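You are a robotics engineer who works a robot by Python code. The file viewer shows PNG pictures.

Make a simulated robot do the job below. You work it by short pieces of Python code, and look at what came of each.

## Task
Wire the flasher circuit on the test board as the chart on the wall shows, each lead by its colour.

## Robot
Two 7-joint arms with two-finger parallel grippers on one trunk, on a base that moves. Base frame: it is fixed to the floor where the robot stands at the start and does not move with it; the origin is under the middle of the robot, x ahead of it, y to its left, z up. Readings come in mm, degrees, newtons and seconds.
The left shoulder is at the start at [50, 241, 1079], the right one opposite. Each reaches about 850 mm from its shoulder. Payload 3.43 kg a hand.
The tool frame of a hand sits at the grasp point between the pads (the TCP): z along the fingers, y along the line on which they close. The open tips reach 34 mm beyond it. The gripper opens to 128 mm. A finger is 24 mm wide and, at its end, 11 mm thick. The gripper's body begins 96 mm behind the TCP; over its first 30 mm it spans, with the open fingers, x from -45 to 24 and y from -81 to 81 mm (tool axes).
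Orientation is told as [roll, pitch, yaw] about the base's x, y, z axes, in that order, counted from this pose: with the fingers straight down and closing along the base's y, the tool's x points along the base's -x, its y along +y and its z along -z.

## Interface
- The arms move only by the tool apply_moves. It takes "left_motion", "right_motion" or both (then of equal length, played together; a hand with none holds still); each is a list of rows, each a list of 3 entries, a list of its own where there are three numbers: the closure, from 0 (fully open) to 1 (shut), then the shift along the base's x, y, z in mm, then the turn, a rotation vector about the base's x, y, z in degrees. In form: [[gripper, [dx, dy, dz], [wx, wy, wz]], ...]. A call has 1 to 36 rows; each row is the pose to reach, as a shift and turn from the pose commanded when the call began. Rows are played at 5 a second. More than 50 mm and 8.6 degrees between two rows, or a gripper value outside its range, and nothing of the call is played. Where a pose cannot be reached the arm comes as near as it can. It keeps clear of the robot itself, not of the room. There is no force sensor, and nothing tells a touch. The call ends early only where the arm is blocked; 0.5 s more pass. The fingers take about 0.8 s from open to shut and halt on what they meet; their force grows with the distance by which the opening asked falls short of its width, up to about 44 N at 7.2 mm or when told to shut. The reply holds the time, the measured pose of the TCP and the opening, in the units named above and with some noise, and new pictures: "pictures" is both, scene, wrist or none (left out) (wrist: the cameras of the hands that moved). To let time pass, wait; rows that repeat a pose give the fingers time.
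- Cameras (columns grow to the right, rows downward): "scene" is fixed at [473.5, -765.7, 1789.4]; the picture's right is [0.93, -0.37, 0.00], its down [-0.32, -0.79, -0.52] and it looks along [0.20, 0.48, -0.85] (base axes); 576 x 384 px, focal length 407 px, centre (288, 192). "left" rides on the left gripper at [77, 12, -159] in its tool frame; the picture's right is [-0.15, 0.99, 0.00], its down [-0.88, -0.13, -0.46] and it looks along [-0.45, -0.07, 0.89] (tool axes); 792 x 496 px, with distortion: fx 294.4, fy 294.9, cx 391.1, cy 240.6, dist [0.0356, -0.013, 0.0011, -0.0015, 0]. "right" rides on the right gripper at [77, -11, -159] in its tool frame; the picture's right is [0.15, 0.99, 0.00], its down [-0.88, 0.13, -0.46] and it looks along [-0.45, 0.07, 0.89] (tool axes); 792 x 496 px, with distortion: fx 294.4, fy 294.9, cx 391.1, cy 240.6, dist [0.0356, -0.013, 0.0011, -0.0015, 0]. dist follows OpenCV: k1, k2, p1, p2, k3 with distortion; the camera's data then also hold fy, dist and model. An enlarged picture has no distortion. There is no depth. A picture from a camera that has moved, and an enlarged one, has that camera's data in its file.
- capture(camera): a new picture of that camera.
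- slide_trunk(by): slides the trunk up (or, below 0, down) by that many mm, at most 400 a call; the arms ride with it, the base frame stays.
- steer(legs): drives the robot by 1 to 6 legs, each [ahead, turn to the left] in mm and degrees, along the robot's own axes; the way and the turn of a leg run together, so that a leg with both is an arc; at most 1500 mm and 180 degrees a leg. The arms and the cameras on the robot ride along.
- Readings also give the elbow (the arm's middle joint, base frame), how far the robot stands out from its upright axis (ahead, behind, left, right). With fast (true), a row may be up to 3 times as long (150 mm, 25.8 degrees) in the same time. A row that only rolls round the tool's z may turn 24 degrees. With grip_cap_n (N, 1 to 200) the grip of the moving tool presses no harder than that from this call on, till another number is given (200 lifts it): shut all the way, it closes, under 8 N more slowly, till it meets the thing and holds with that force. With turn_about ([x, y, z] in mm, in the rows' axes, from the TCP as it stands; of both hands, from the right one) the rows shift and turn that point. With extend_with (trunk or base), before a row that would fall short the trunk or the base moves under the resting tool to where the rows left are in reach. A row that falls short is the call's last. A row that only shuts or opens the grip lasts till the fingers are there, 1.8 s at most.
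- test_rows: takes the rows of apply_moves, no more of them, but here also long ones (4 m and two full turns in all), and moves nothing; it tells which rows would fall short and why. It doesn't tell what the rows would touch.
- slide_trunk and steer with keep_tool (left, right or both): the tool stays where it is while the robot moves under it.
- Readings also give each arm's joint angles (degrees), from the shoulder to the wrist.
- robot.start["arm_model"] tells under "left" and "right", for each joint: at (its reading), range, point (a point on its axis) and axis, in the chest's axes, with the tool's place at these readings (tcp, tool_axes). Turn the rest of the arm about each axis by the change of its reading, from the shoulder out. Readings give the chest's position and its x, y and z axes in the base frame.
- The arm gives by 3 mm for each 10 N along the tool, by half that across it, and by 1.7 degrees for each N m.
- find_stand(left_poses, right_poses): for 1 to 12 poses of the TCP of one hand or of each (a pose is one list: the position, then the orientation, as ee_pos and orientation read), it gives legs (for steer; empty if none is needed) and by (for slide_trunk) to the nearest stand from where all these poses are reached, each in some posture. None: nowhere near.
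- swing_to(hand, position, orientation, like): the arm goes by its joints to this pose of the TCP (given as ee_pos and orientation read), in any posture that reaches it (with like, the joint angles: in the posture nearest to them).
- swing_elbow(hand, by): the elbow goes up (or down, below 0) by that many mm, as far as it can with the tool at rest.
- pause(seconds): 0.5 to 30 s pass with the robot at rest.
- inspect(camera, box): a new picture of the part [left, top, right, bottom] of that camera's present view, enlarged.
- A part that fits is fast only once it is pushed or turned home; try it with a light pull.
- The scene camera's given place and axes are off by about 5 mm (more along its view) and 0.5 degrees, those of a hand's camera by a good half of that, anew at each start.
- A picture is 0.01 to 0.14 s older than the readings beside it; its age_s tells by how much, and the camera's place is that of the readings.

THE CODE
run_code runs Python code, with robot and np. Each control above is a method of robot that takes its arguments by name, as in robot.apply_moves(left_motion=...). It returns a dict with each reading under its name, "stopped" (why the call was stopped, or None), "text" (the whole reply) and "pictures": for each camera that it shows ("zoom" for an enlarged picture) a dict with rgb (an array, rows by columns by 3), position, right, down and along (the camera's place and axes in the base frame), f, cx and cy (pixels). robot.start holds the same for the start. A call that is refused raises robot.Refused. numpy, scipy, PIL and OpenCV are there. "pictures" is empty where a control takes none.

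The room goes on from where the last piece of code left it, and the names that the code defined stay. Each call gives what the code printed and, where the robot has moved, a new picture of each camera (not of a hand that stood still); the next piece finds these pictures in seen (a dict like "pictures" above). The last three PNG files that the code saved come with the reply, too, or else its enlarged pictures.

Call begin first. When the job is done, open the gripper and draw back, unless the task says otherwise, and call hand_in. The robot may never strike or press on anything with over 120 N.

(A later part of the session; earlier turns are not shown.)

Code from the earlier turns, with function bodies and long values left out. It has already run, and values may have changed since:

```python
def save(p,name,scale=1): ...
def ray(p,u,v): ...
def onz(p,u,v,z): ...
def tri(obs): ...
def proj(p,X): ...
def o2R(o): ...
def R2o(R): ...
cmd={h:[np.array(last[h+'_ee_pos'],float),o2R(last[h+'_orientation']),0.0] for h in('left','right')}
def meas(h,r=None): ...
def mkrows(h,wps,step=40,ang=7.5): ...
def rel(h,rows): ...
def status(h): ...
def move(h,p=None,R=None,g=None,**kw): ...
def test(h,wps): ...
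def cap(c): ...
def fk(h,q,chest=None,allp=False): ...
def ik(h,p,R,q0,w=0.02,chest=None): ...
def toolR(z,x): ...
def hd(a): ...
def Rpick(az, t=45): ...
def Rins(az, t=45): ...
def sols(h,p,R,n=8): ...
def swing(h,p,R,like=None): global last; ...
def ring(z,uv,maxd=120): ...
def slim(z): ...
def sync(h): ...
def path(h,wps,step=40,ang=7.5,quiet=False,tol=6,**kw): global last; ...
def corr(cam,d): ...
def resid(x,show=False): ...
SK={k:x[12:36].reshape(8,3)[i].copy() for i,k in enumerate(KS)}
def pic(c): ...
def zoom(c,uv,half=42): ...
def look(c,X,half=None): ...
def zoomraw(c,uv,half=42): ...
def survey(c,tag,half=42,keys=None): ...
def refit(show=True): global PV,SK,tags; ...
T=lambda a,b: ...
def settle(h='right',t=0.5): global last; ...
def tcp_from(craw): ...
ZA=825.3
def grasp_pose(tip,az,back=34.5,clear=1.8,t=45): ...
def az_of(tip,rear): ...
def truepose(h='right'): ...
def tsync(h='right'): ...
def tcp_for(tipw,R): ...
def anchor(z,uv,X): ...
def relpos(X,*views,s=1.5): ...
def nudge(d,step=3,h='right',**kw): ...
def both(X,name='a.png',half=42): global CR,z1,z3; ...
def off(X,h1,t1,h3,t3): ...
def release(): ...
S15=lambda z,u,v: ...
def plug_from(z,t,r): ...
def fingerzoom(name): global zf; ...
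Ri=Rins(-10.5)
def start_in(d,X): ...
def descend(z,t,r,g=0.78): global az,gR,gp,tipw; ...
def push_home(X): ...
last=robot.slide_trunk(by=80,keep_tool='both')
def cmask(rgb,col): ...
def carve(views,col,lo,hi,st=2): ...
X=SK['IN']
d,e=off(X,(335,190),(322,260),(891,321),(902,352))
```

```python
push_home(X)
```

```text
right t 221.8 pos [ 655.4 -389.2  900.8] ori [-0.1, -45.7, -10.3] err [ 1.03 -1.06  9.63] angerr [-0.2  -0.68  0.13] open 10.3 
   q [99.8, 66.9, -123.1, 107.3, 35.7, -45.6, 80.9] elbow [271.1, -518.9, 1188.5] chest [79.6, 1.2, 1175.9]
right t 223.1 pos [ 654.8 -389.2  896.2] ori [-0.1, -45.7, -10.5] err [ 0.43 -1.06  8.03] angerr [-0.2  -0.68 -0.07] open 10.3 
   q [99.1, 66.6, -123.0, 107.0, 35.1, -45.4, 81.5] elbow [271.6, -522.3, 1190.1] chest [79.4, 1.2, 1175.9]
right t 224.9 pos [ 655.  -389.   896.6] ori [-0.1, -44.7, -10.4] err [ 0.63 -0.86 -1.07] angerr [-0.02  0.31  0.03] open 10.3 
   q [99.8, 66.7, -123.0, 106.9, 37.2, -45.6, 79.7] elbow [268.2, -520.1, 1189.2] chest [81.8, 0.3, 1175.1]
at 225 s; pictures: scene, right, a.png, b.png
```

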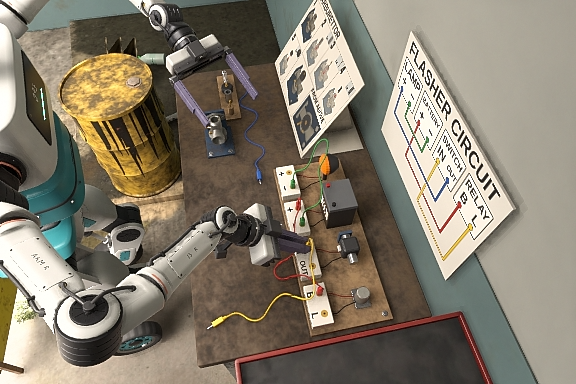

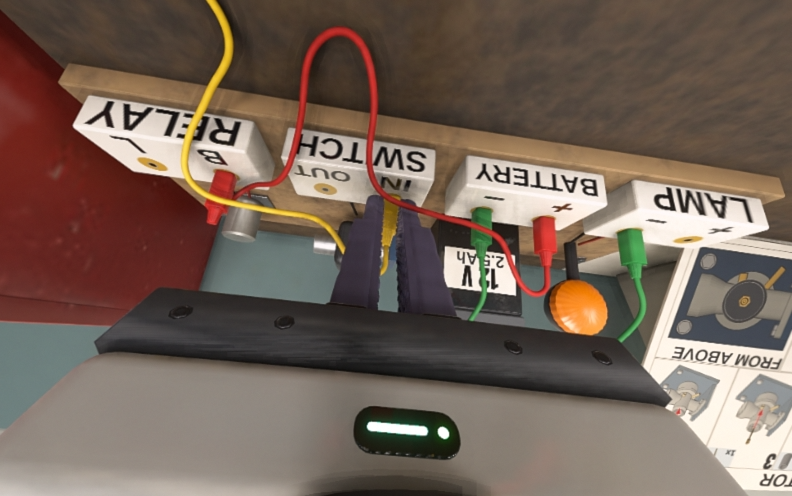

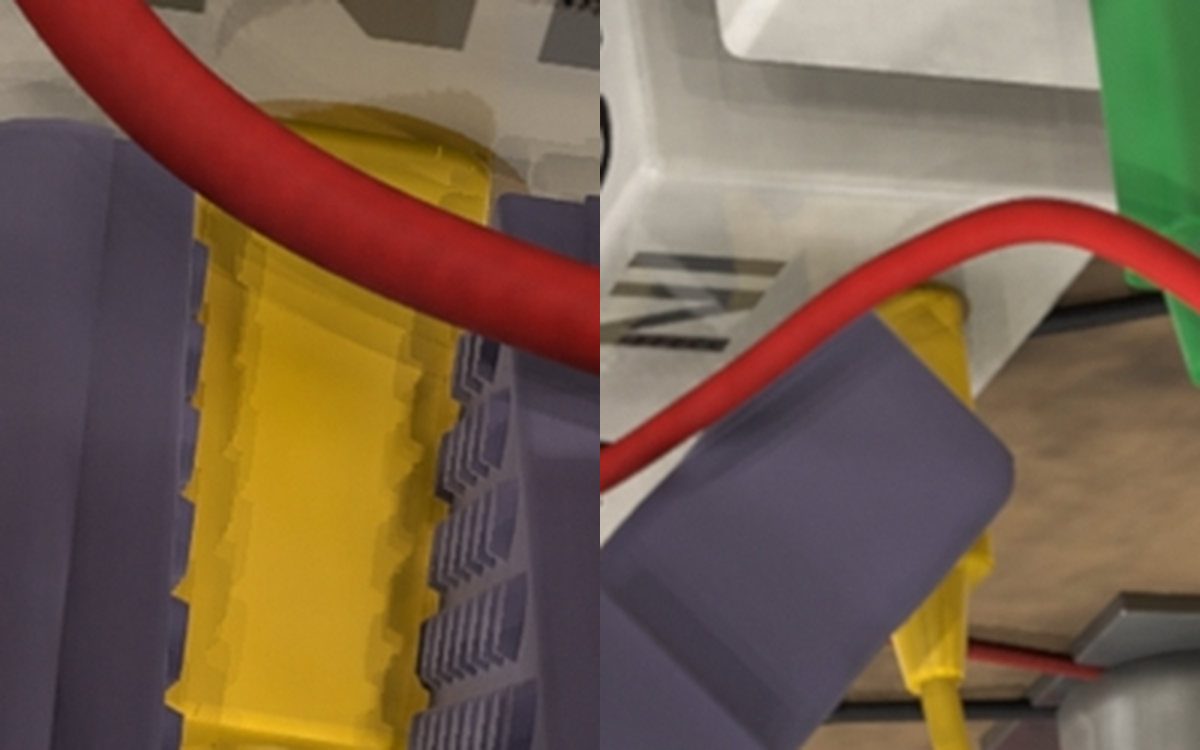

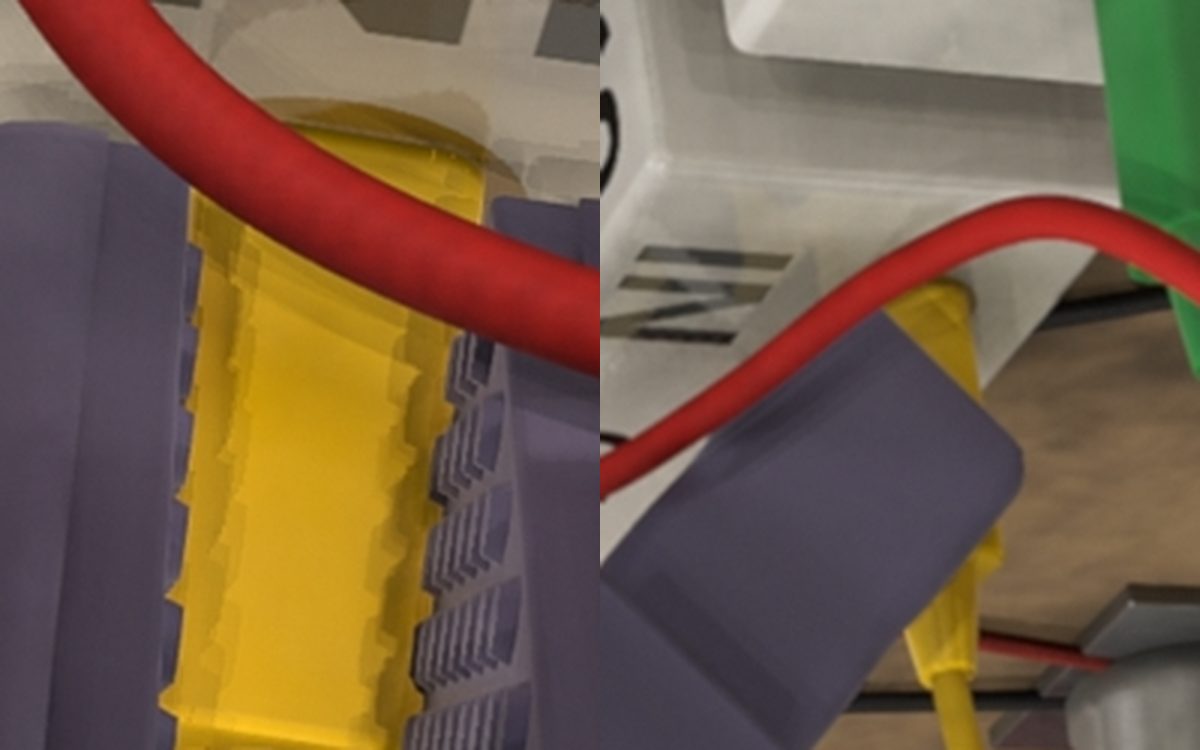

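```python
nudge([0,0,-12],step=2,tol=14);both(X,'a.png')
nudge([0,0,10.5],step=2);release()
save(look('right',X+[0,0,20],55),'b.png',1.5)
g=onz(pic('scene'),218,321,ZA)
z2=look('scene',g,24);save(z2,'c.png',2)
```

```text
right t 226.7 pos [ 654.5 -389.   896.5] ori [0.0, -45.8, -10.2] err [ 0.13 -0.86 10.83] angerr [-0.14 -0.79  0.3 ] open 10.3 
   q [98.6, 66.7, -122.4, 106.9, 35.1, -45.3, 81.1] elbow [267.5, -521.9, 1187.4] chest [78.8, 1.7, 1175.4]
right t 228.5 pos [ 656.  -389.9  896.4] ori [-0.1, -44.8, -10.5] err [ 1.63 -1.76  0.23] angerr [-0.03  0.21 -0.07] open 10.3 
   q [99.2, 66.7, -122.3, 106.8, 37.2, -45.7, 79.5] elbow [267.9, -517.7, 1187.4] chest [80.3, -0.8, 1175.7]
right t 231.9 pos [ 606.8 -380.5  946.3] ori [-0.2, -45.0, -10.3] err [ 1.1  -1.38  0.63] angerr [-0.14  0.03  0.06] open 30.2 
   q [105.3, 76.3, -119.6, 120.9, 40.5, -55.1, 74.5] elbow [220.5, -538.7, 1190.2] chest [80.4, -0.8, 1175.8]
at 232 s; pictures: scene, right, a.png, b.png, c.png
```

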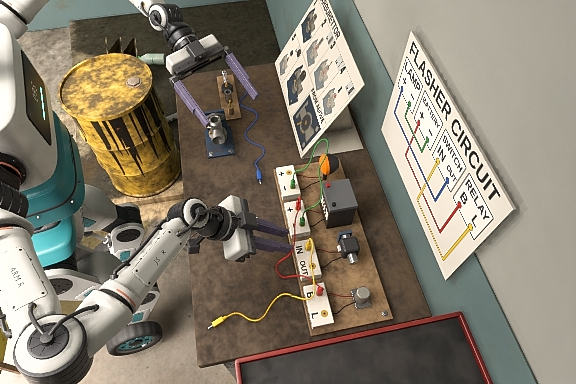

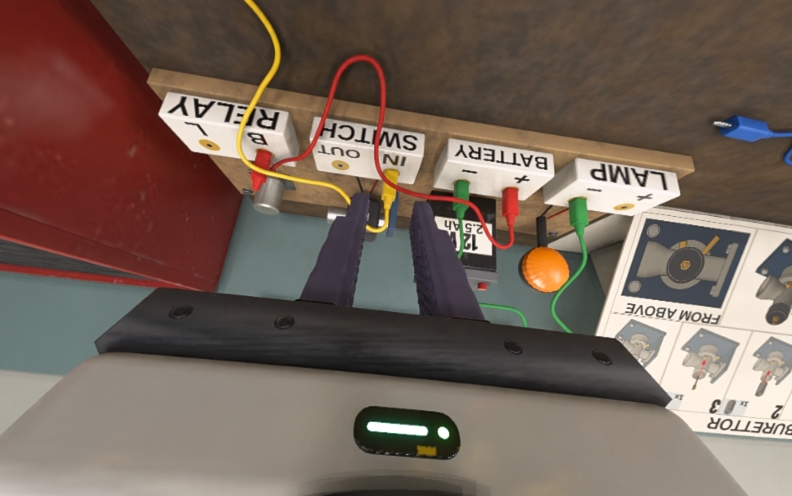

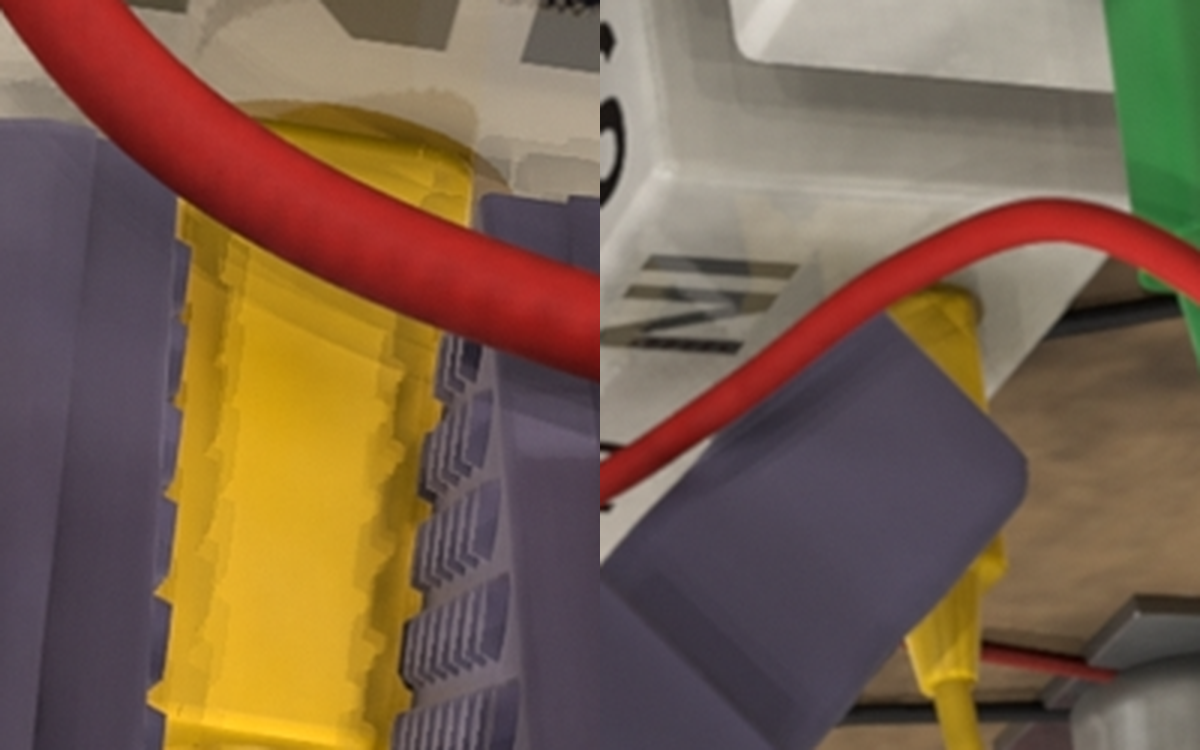

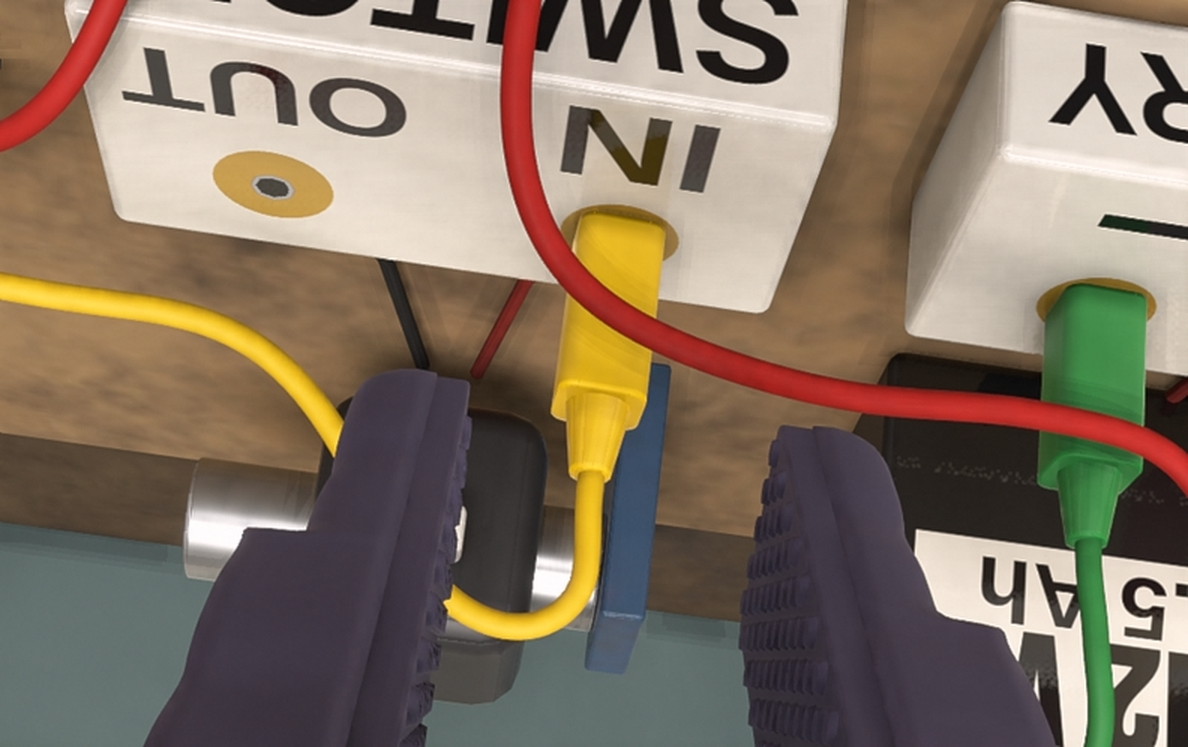

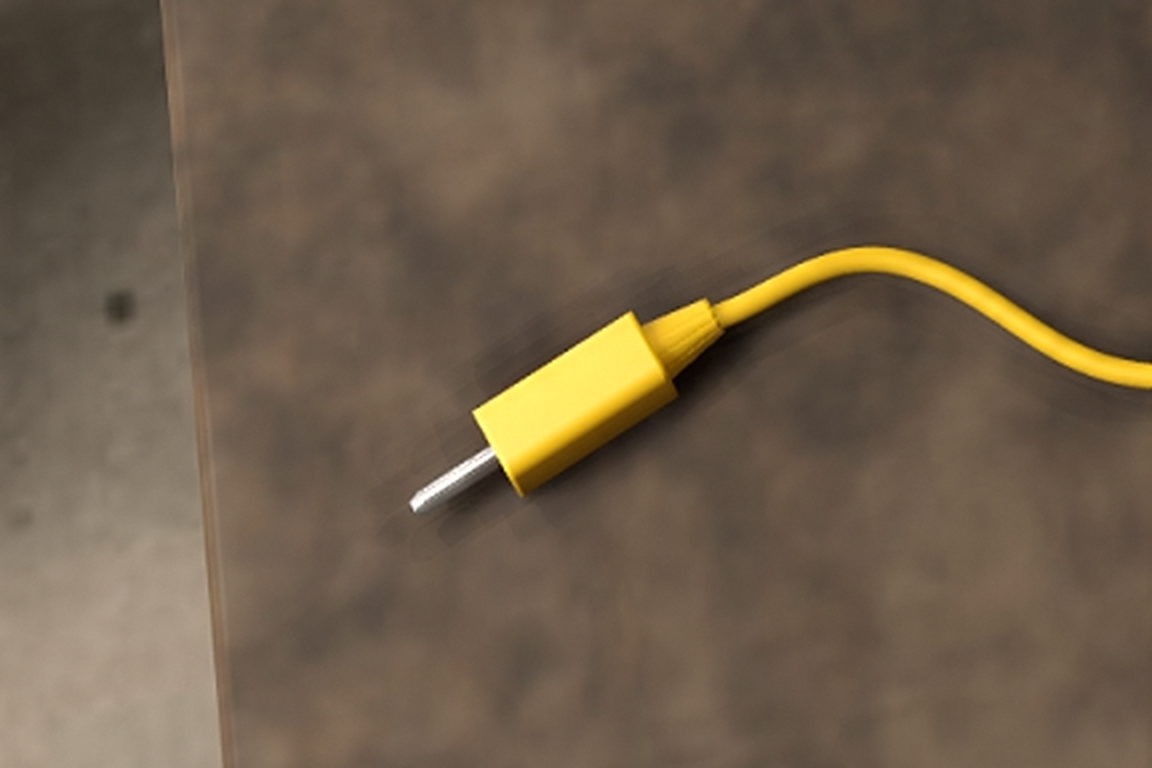

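```python
t_=onz(z2,413/2,506/2,ZA);r_=onz(z2,714/2,315/2,ZA);az=az_of(t_,r_);print(t_,az,np.linalg.norm(t_-r_))
for t in(45,38,30):
    gp,gR=grasp_pose(t_,az,t=t)
    for dz in(0,50):
        ch=np.array(last['chest position'])+[0,0,dz]
        for hz in(0,50):
            q,e,m=ik('right',gp+[0,0,hz],gR,[100,43,-128,87,93,-107,10],chest=ch);print(t,dz,hz,q.round(),round(e,1),round(m))
    test('right',[([520,-400,1000],Rins(0,70),None),([470,-440,960],Rins(12,90),None),(gp+[0,0,50],gR,None),(gp,gR,None)])
```

```text
[ 393.86 -478.87  825.3 ] -168.54669262772074 49.41343932117619
45 0 0 [  86.   51. -116.   64.  101. -108.    0.] 0.0 7
45 0 50 [  95.   53. -121.   69.  104. -112.    1.] 0.0 3
45 50 0 [  77.   48. -111.   57.   98. -105.   -2.] 0.0 10
45 50 50 [  86.   51. -116.   64.  101. -108.    0.] 0.0 7
every row is in reach
38 0 0 [  87.   58. -111.   74.   98. -104.    4.] 0.0 11
38 0 50 [  97.   60. -116.   78.  101. -109.    4.] 0.0 6
38 50 0 [  78.   55. -107.   68.   95. -100.    2.] 0.0 15
38 50 50 [  87.   58. -111.   74.   98. -104.    4.] 0.0 11
every row is in reach
30 0 0 [  85.   66. -105.   84.   94. -101.    6.] 0.0 14
30 0 50 [  96.   67. -110.   86.   97. -106.    7.] 0.0 9
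30 50 0 [  76.   63. -100.   79.   91.  -96.    5.] 0.0 19
30 50 50 [  85.   66. -105.   84.   94. -101.    6.] 0.0 14
every row is in reach
at 232 s; pictures: scene
```

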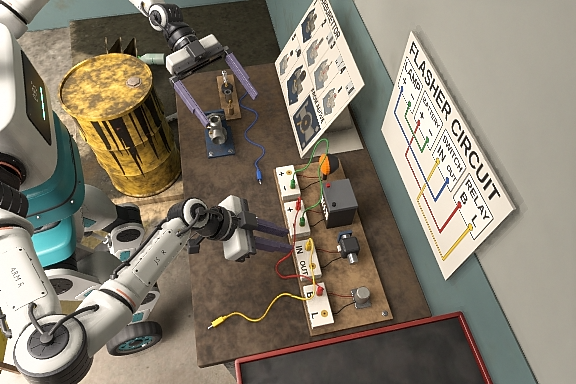

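```python
gp,gR=grasp_pose(t_,az)
path('right',[([520,-400,1000],Rins(0,70),None),([470,-440,960],Rins(12,90),None),(gp+[0,0,45],gR,None)],step=30,ang=6,tol=8);settle()
g=t_-hd(az)*25
z1=look('right',g);save(z1,'a.png',1.5)
```

```text
right t 236.2 pos [ 444.7 -472.2  900.2] ori [0.2, 44.9, 11.5] err [ 1.69 -2.77  1.87] angerr [ 0.16 -0.07 -0.09] open 30.2 
   q [100.6, 51.0, -129.9, 68.8, 109.0, -108.6, -0.5] elbow [337.5, -468.4, 1194.6] chest [80.4, 0.0, 1169.1]
at 237 s; pictures: scene, right, a.png
```

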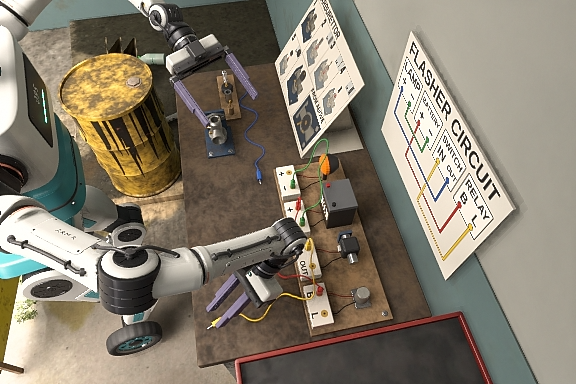

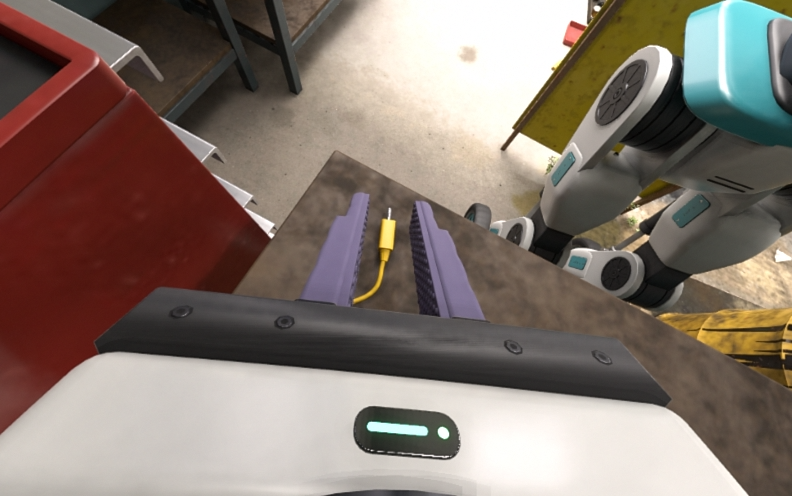

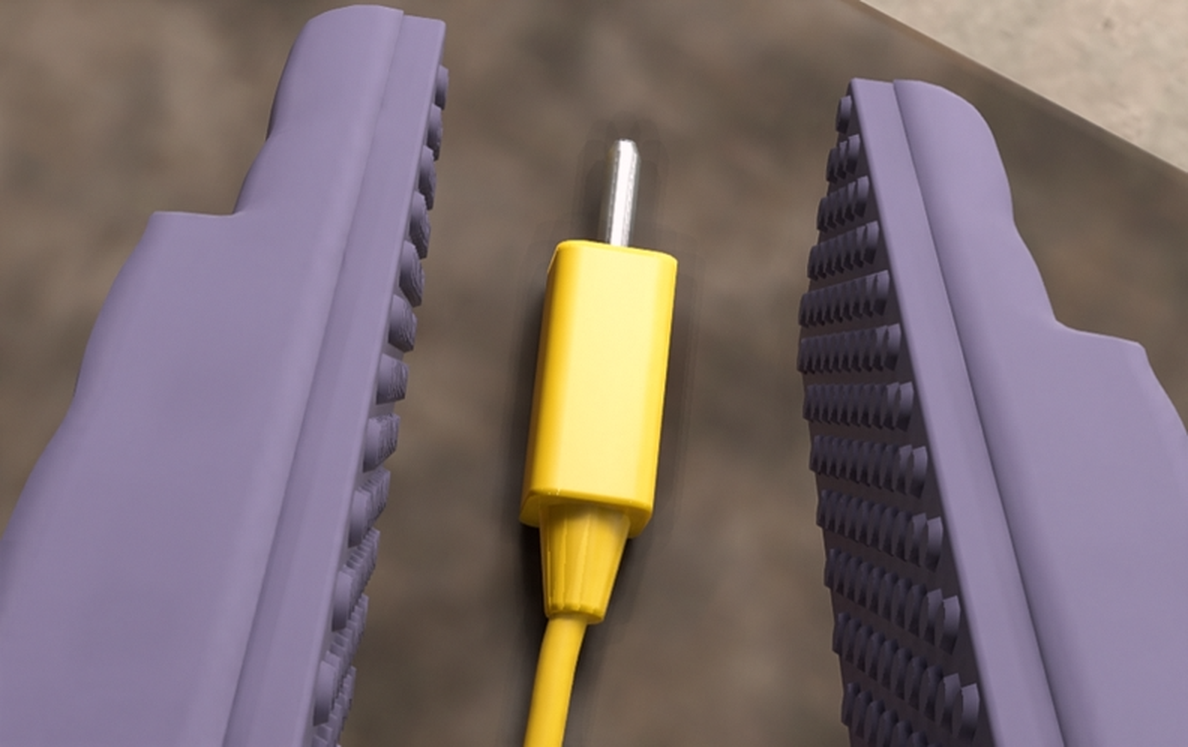

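```python
descend(z1,(626,140),(573,613))
```

```text
tip [ 393.72 -478.39  825.3 ] len 49.44593952959008 az -168.5197622143385
[ 1.21 -1.58 -0.04] [ 1.   -1.53  0.31]
right t 239.4 pos [ 442.8 -470.2  852.6] ori [0.4, 45.3, 11.5] err [ 0.93 -2.81  0.38] angerr [ 0.22  0.35 -0.26] open 28.4 
   q [93.5, 48.6, -128.8, 64.9, 108.7, -104.0, -1.3] elbow [347.8, -462.6, 1168.0] chest [80.6, 0.0, 1169.1]
[-0.35 -0.01  0.78]
at 240 s; pictures: scene, right, a.png
```

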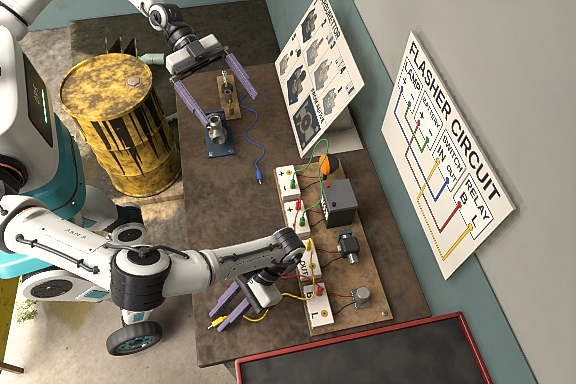

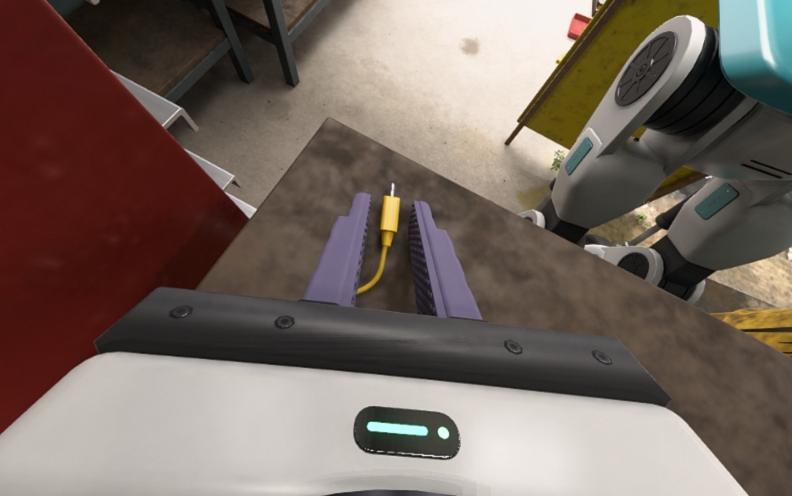

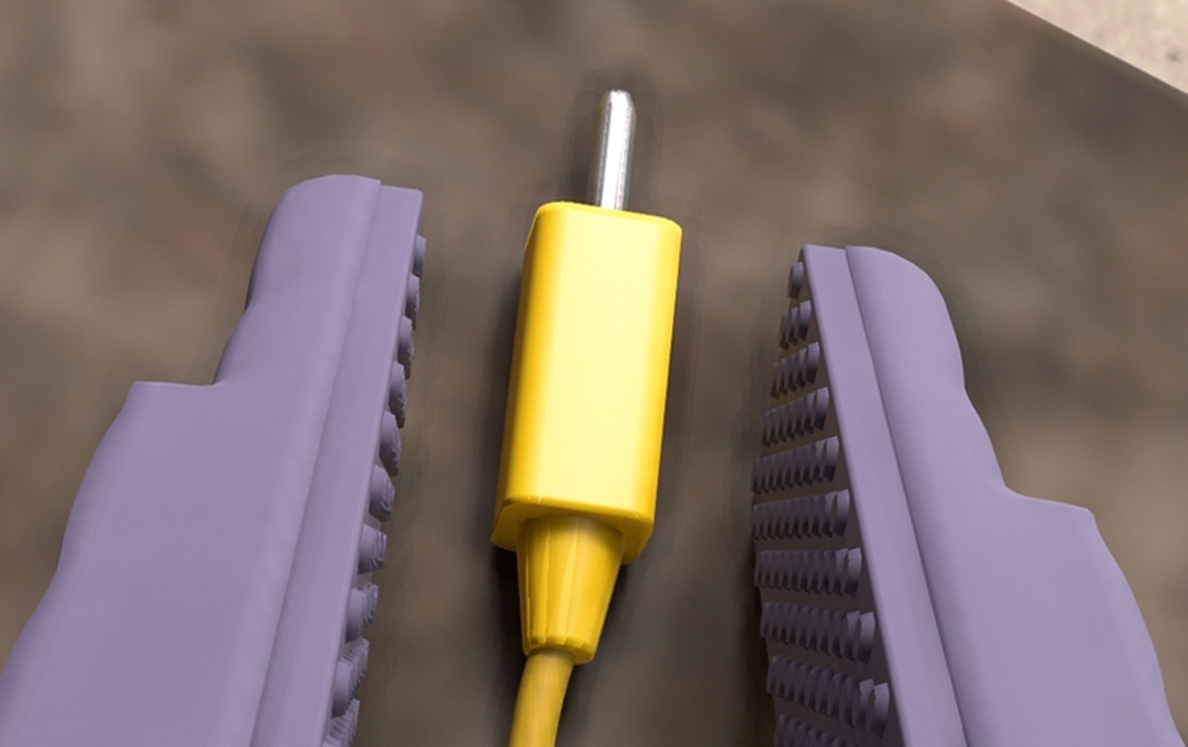

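```python
move('right',g=1.0);settle();fingerzoom('a.png');gp=cmd['right'][0].copy()
X=SK['L'];RiL=Rins(-30)
wp=[(gp+[0,0,45],gR,1),([470,-460,960],Rins(-5,88),1),(tcp_for(X+[-70,15,65],RiL),RiL,1)]
test('right',wp+[(tcp_for(X+[0,0,-20],RiL),RiL,1)])
path('right',wp,step=25,ang=6,tol=8)
save(zoom('scene',(290,285),70),'b.png',2)
```

```text
right t 240.6 pos [ 442.8 -470.2  852.5] ori [0.4, 45.3, 11.6] err [ 0.93 -2.81  0.28] angerr [ 0.22  0.35 -0.16] open 10.6 
   q [93.5, 48.6, -128.8, 64.9, 108.7, -104.0, -1.3] elbow [347.8, -462.6, 1168.0] chest [80.6, 0.0, 1169.1]
every row is in reach
right t 245.7 pos [ 558.  -527.4  973.4] ori [-0.3, -45.1, -29.6] err [ 0.48  0.19 -0.97] angerr [-0.23  0.02  0.19] open 10.6 
   q [112.1, 93.8, -116.2, 117.9, 46.6, -63.3, 65.2] elbow [132.4, -553.3, 1156.8] chest [80.4, 0.5, 1167.1]
at 246 s; pictures: scene, right, a.png, b.png
```

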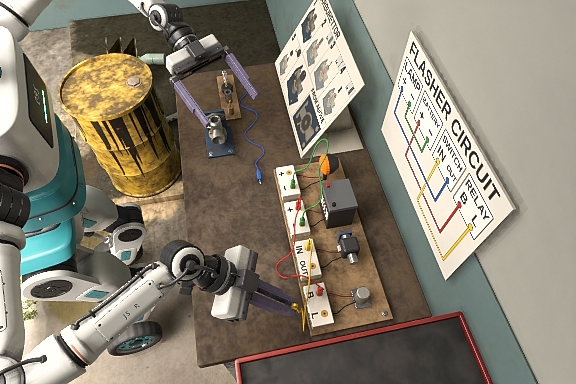

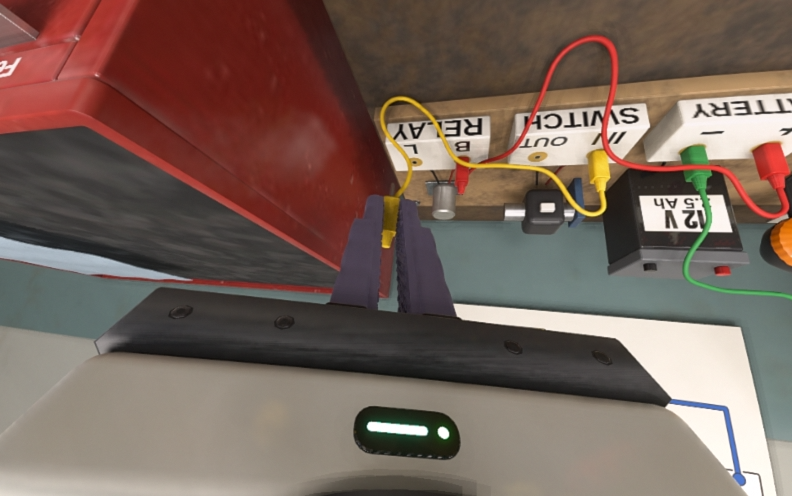

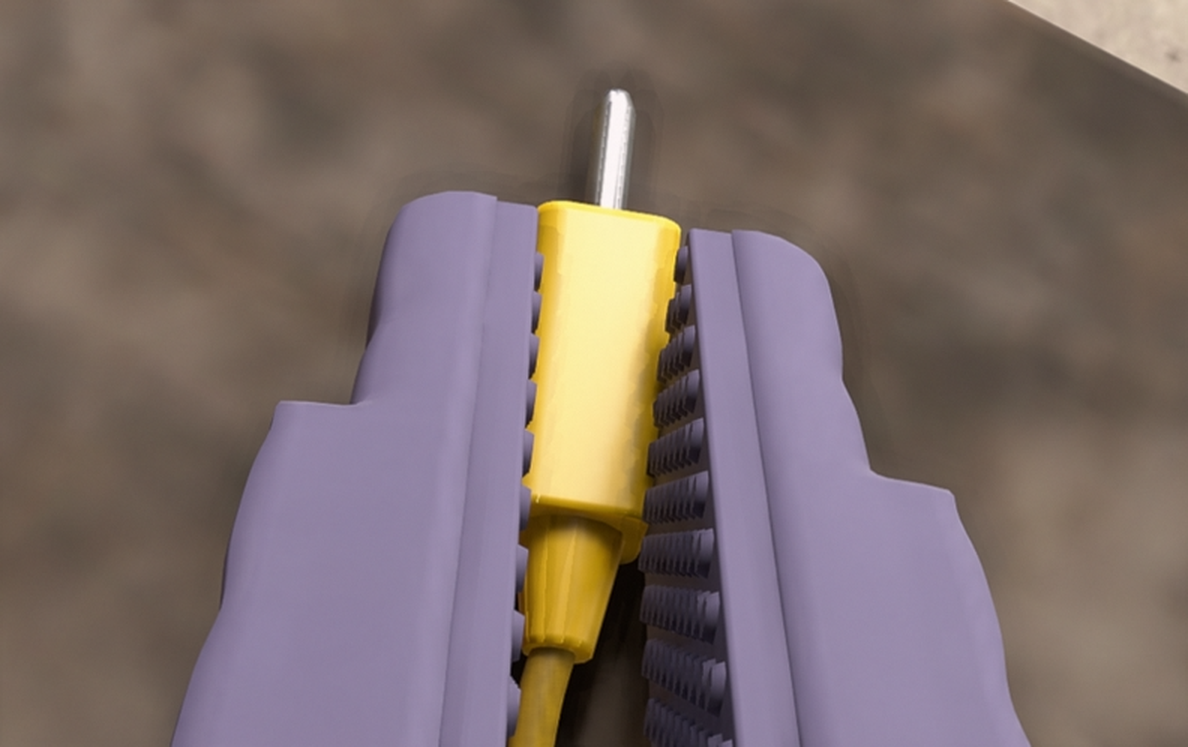

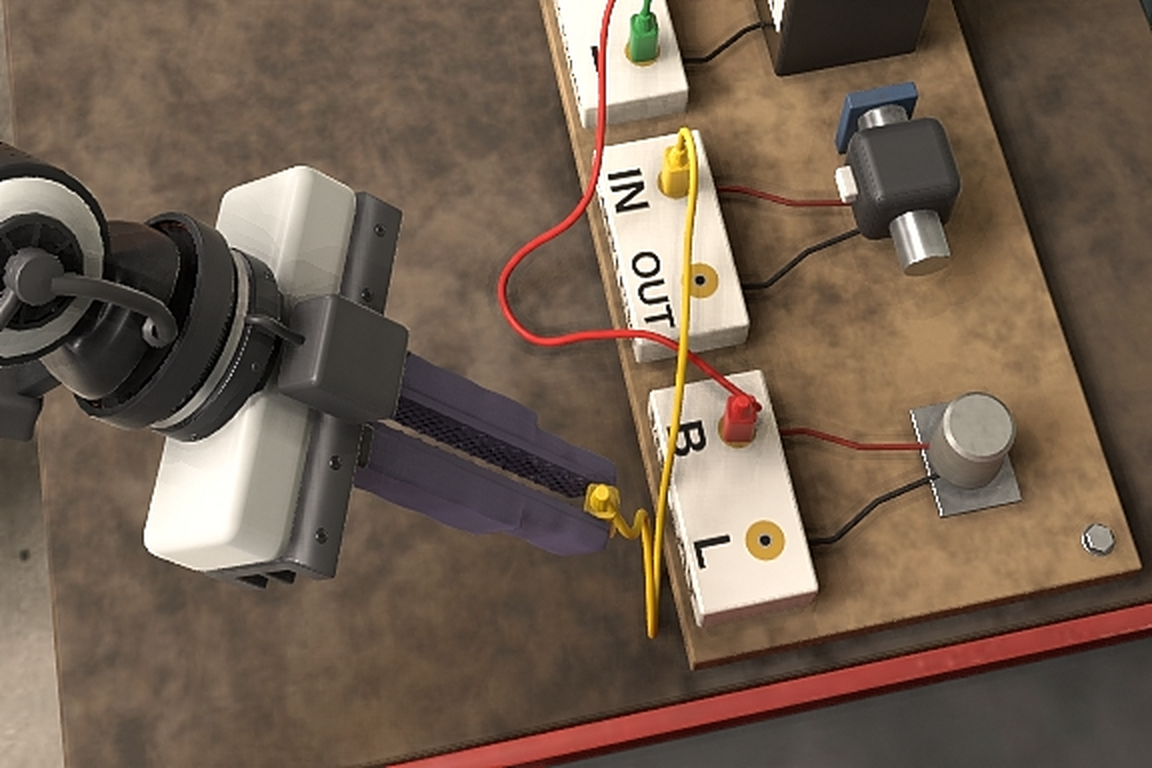

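```python
wp=[(tcp_for([600,-530,1060],RiL),RiL,1),(tcp_for([725,-555,1060],RiL),RiL,1)]
test('right',wp)
path('right',wp[:1],step=20,tol=8);settle()
save(zoom('scene',(310,270),70),'b.png',2)
save(look('left',np.array([650,-500,950.]),80),'a.png',1.5)
```

```text
every row is in reach
right t 247.6 pos [ 577.  -520.2 1111.8] ori [-0.1, -45.0, -30.2] err [ 1.   -3.04  1.1 ] angerr [-0.06  0.04 -0.27] open 10.6 
   q [120.9, 85.8, -102.0, 111.9, 62.1, -80.8, 54.9] elbow [169.6, -551.6, 1189.1] chest [81.4, -0.1, 1171.7]
at 248 s; pictures: scene, right, b.png, a.png
```

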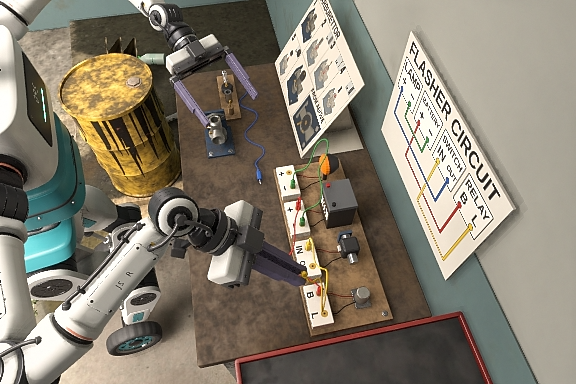

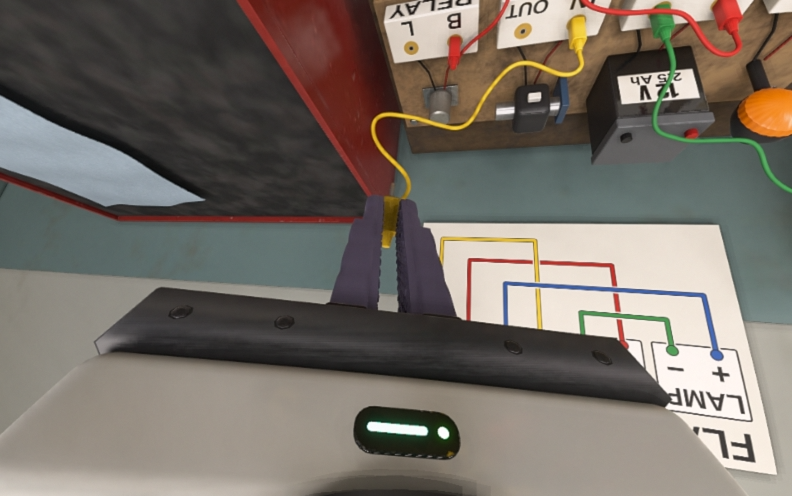

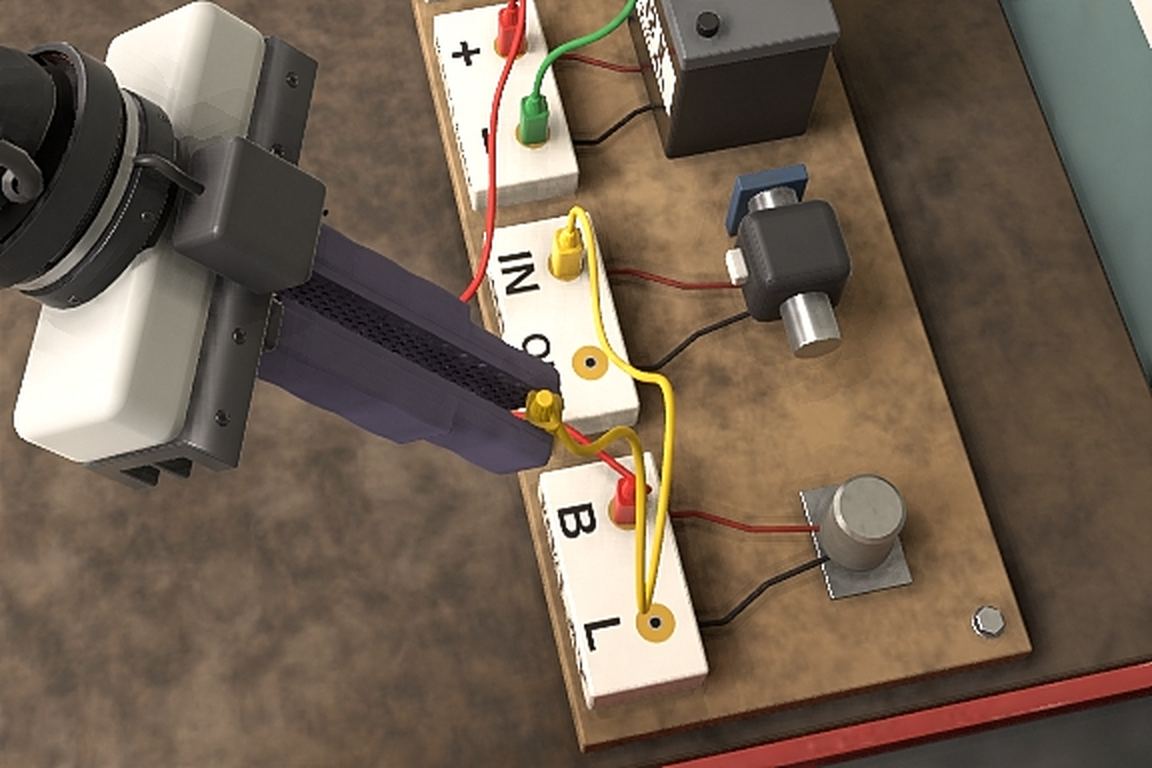

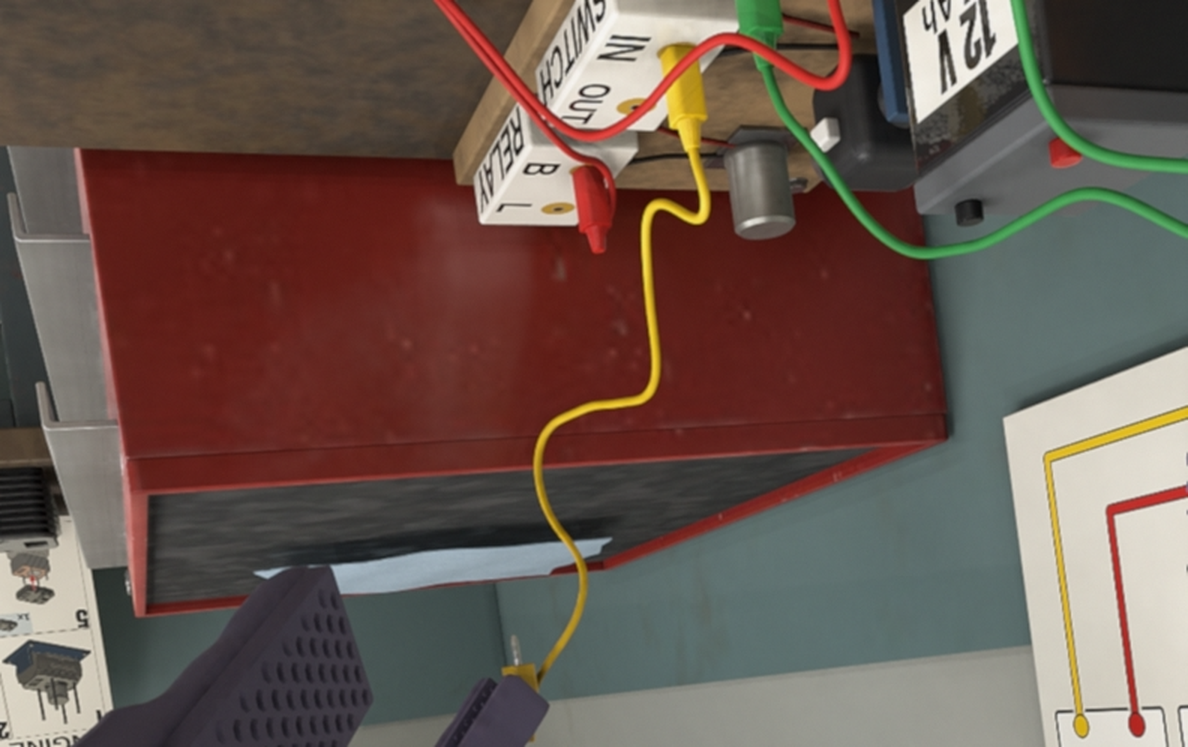

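```python
path('right',[(tcp_for([715,-535,1050],RiL),RiL,1),(tcp_for([715,-540,935],RiL),RiL,1)],step=15,tol=8);settle()
save(zoom('scene',(330,280),60),'b.png',2)
save(look('left',np.array([690,-520,900.]),55),'a.png',1.5)
```

```text
right t 251.8 pos [ 691.3 -527.6  984.6] ori [0.0, -45.0, -30.1] err [ 0.3  -0.44 -1.1 ] angerr [ 0.   0.  -0.1] open 10.6 
   q [104.7, 68.4, -112.0, 89.0, 55.1, -56.2, 64.8] elbow [259.6, -522.5, 1192.9] chest [79.8, -0.4, 1165.6]
at 252 s; pictures: scene, right, b.png, a.png
```

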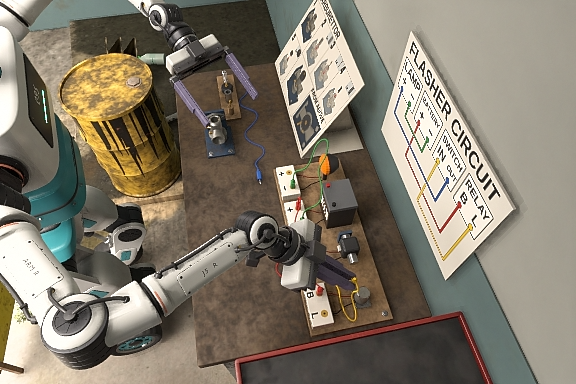

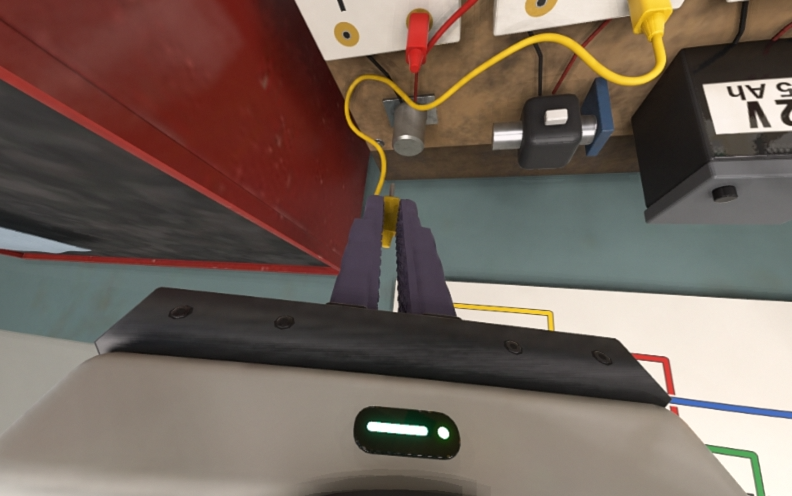

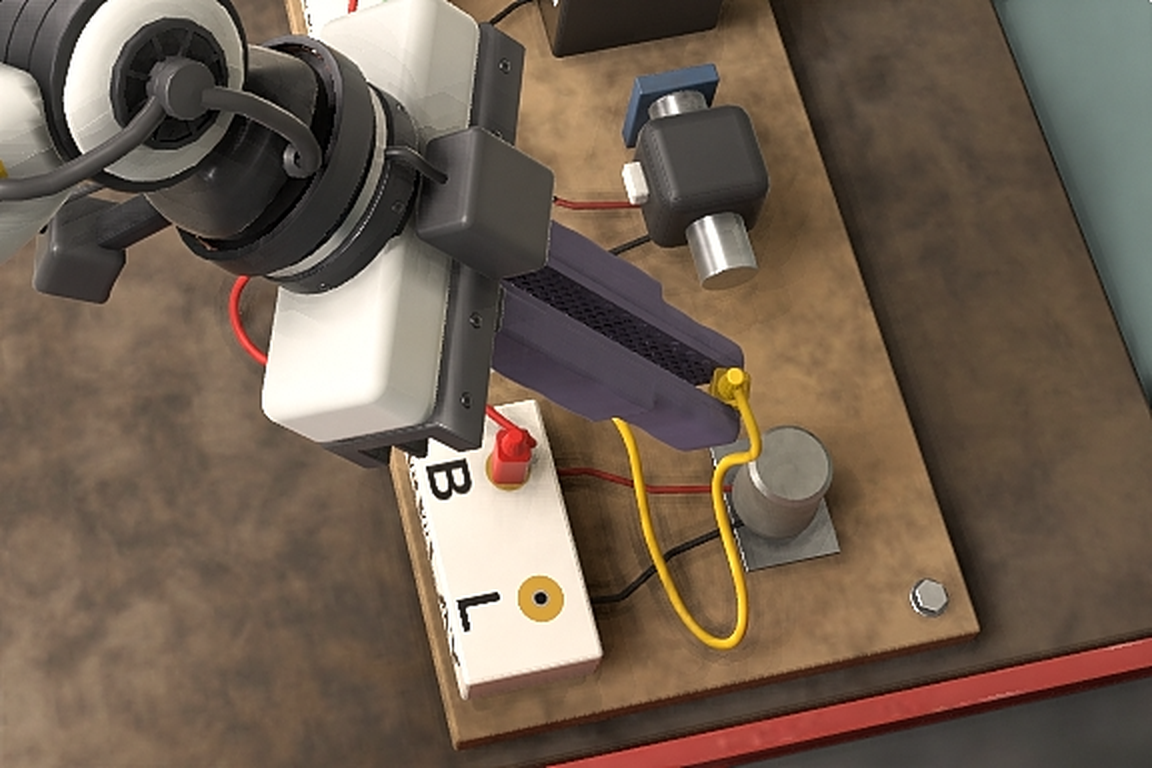

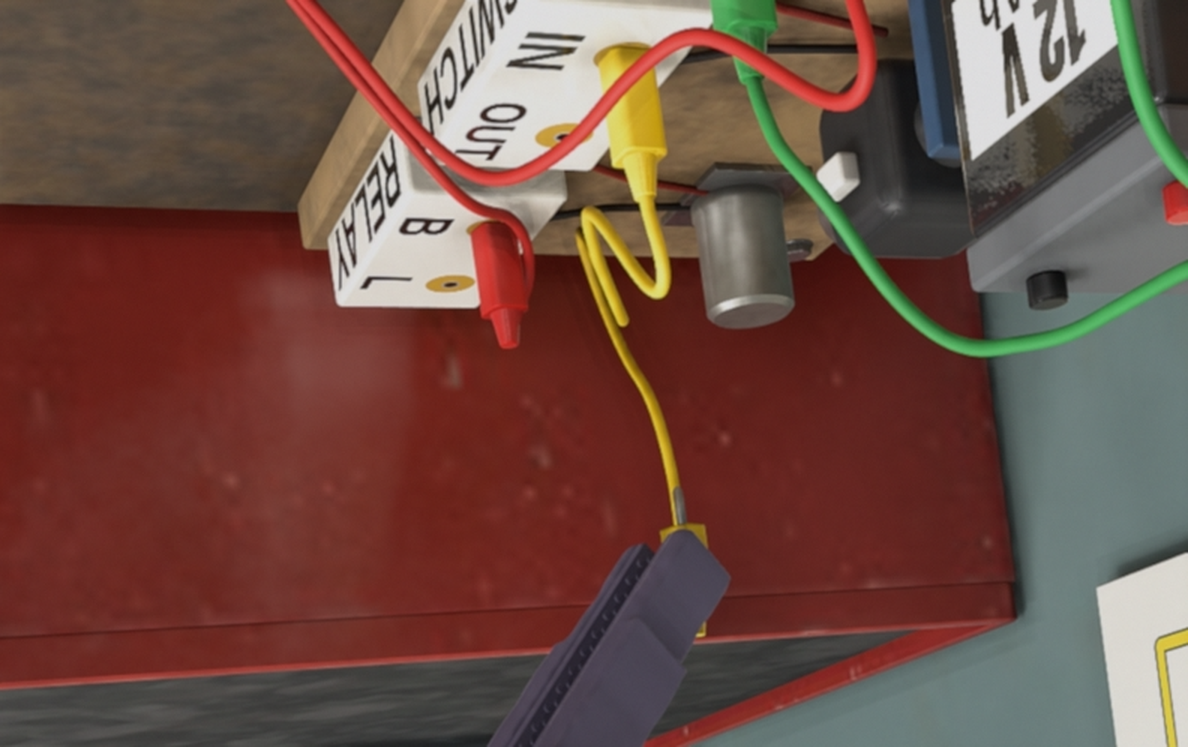

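```python
path('right',[(tcp_for([680,-558,915],RiL),RiL,1),(tcp_for(X+[0,0,30],RiL),RiL,1),(tcp_for(X+[0,0,12],RiL),RiL,1)],step=12,tol=8);settle()
move('left',[580,-130,1090],Rins(-74,25),tol=12);settle('left')
both(X)
save(zoom('scene',(330,290),50),'b.png',2)
```

```text
right t 254.7 pos [ 629.4 -543.6  920.5] ori [0.0, -45.0, -30.2] err [ 1.88 -1.01 -0.87] angerr [ 0.   0.  -0.2] open 10.6 
   q [97.9, 79.1, -113.6, 99.8, 44.2, -51.5, 72.4] elbow [208.7, -542.1, 1170.1] chest [79.7, -0.5, 1166.0]
left t 256.3 pos [ 580.9 -134.  1090.5] ori [-0.2, -64.8, -73.7] err [ 0.9 -4.   0.5] angerr [0.17 0.14 0.12] open 127.8 
   q [113.2, 21.1, -114.3, 99.1, -45.6, 8.2, 154.2] elbow [406.0, 339.1, 1274.7] chest [79.6, -0.5, 1166.0]
at 257 s; pictures: scene, right, left, a.png, b.png
```

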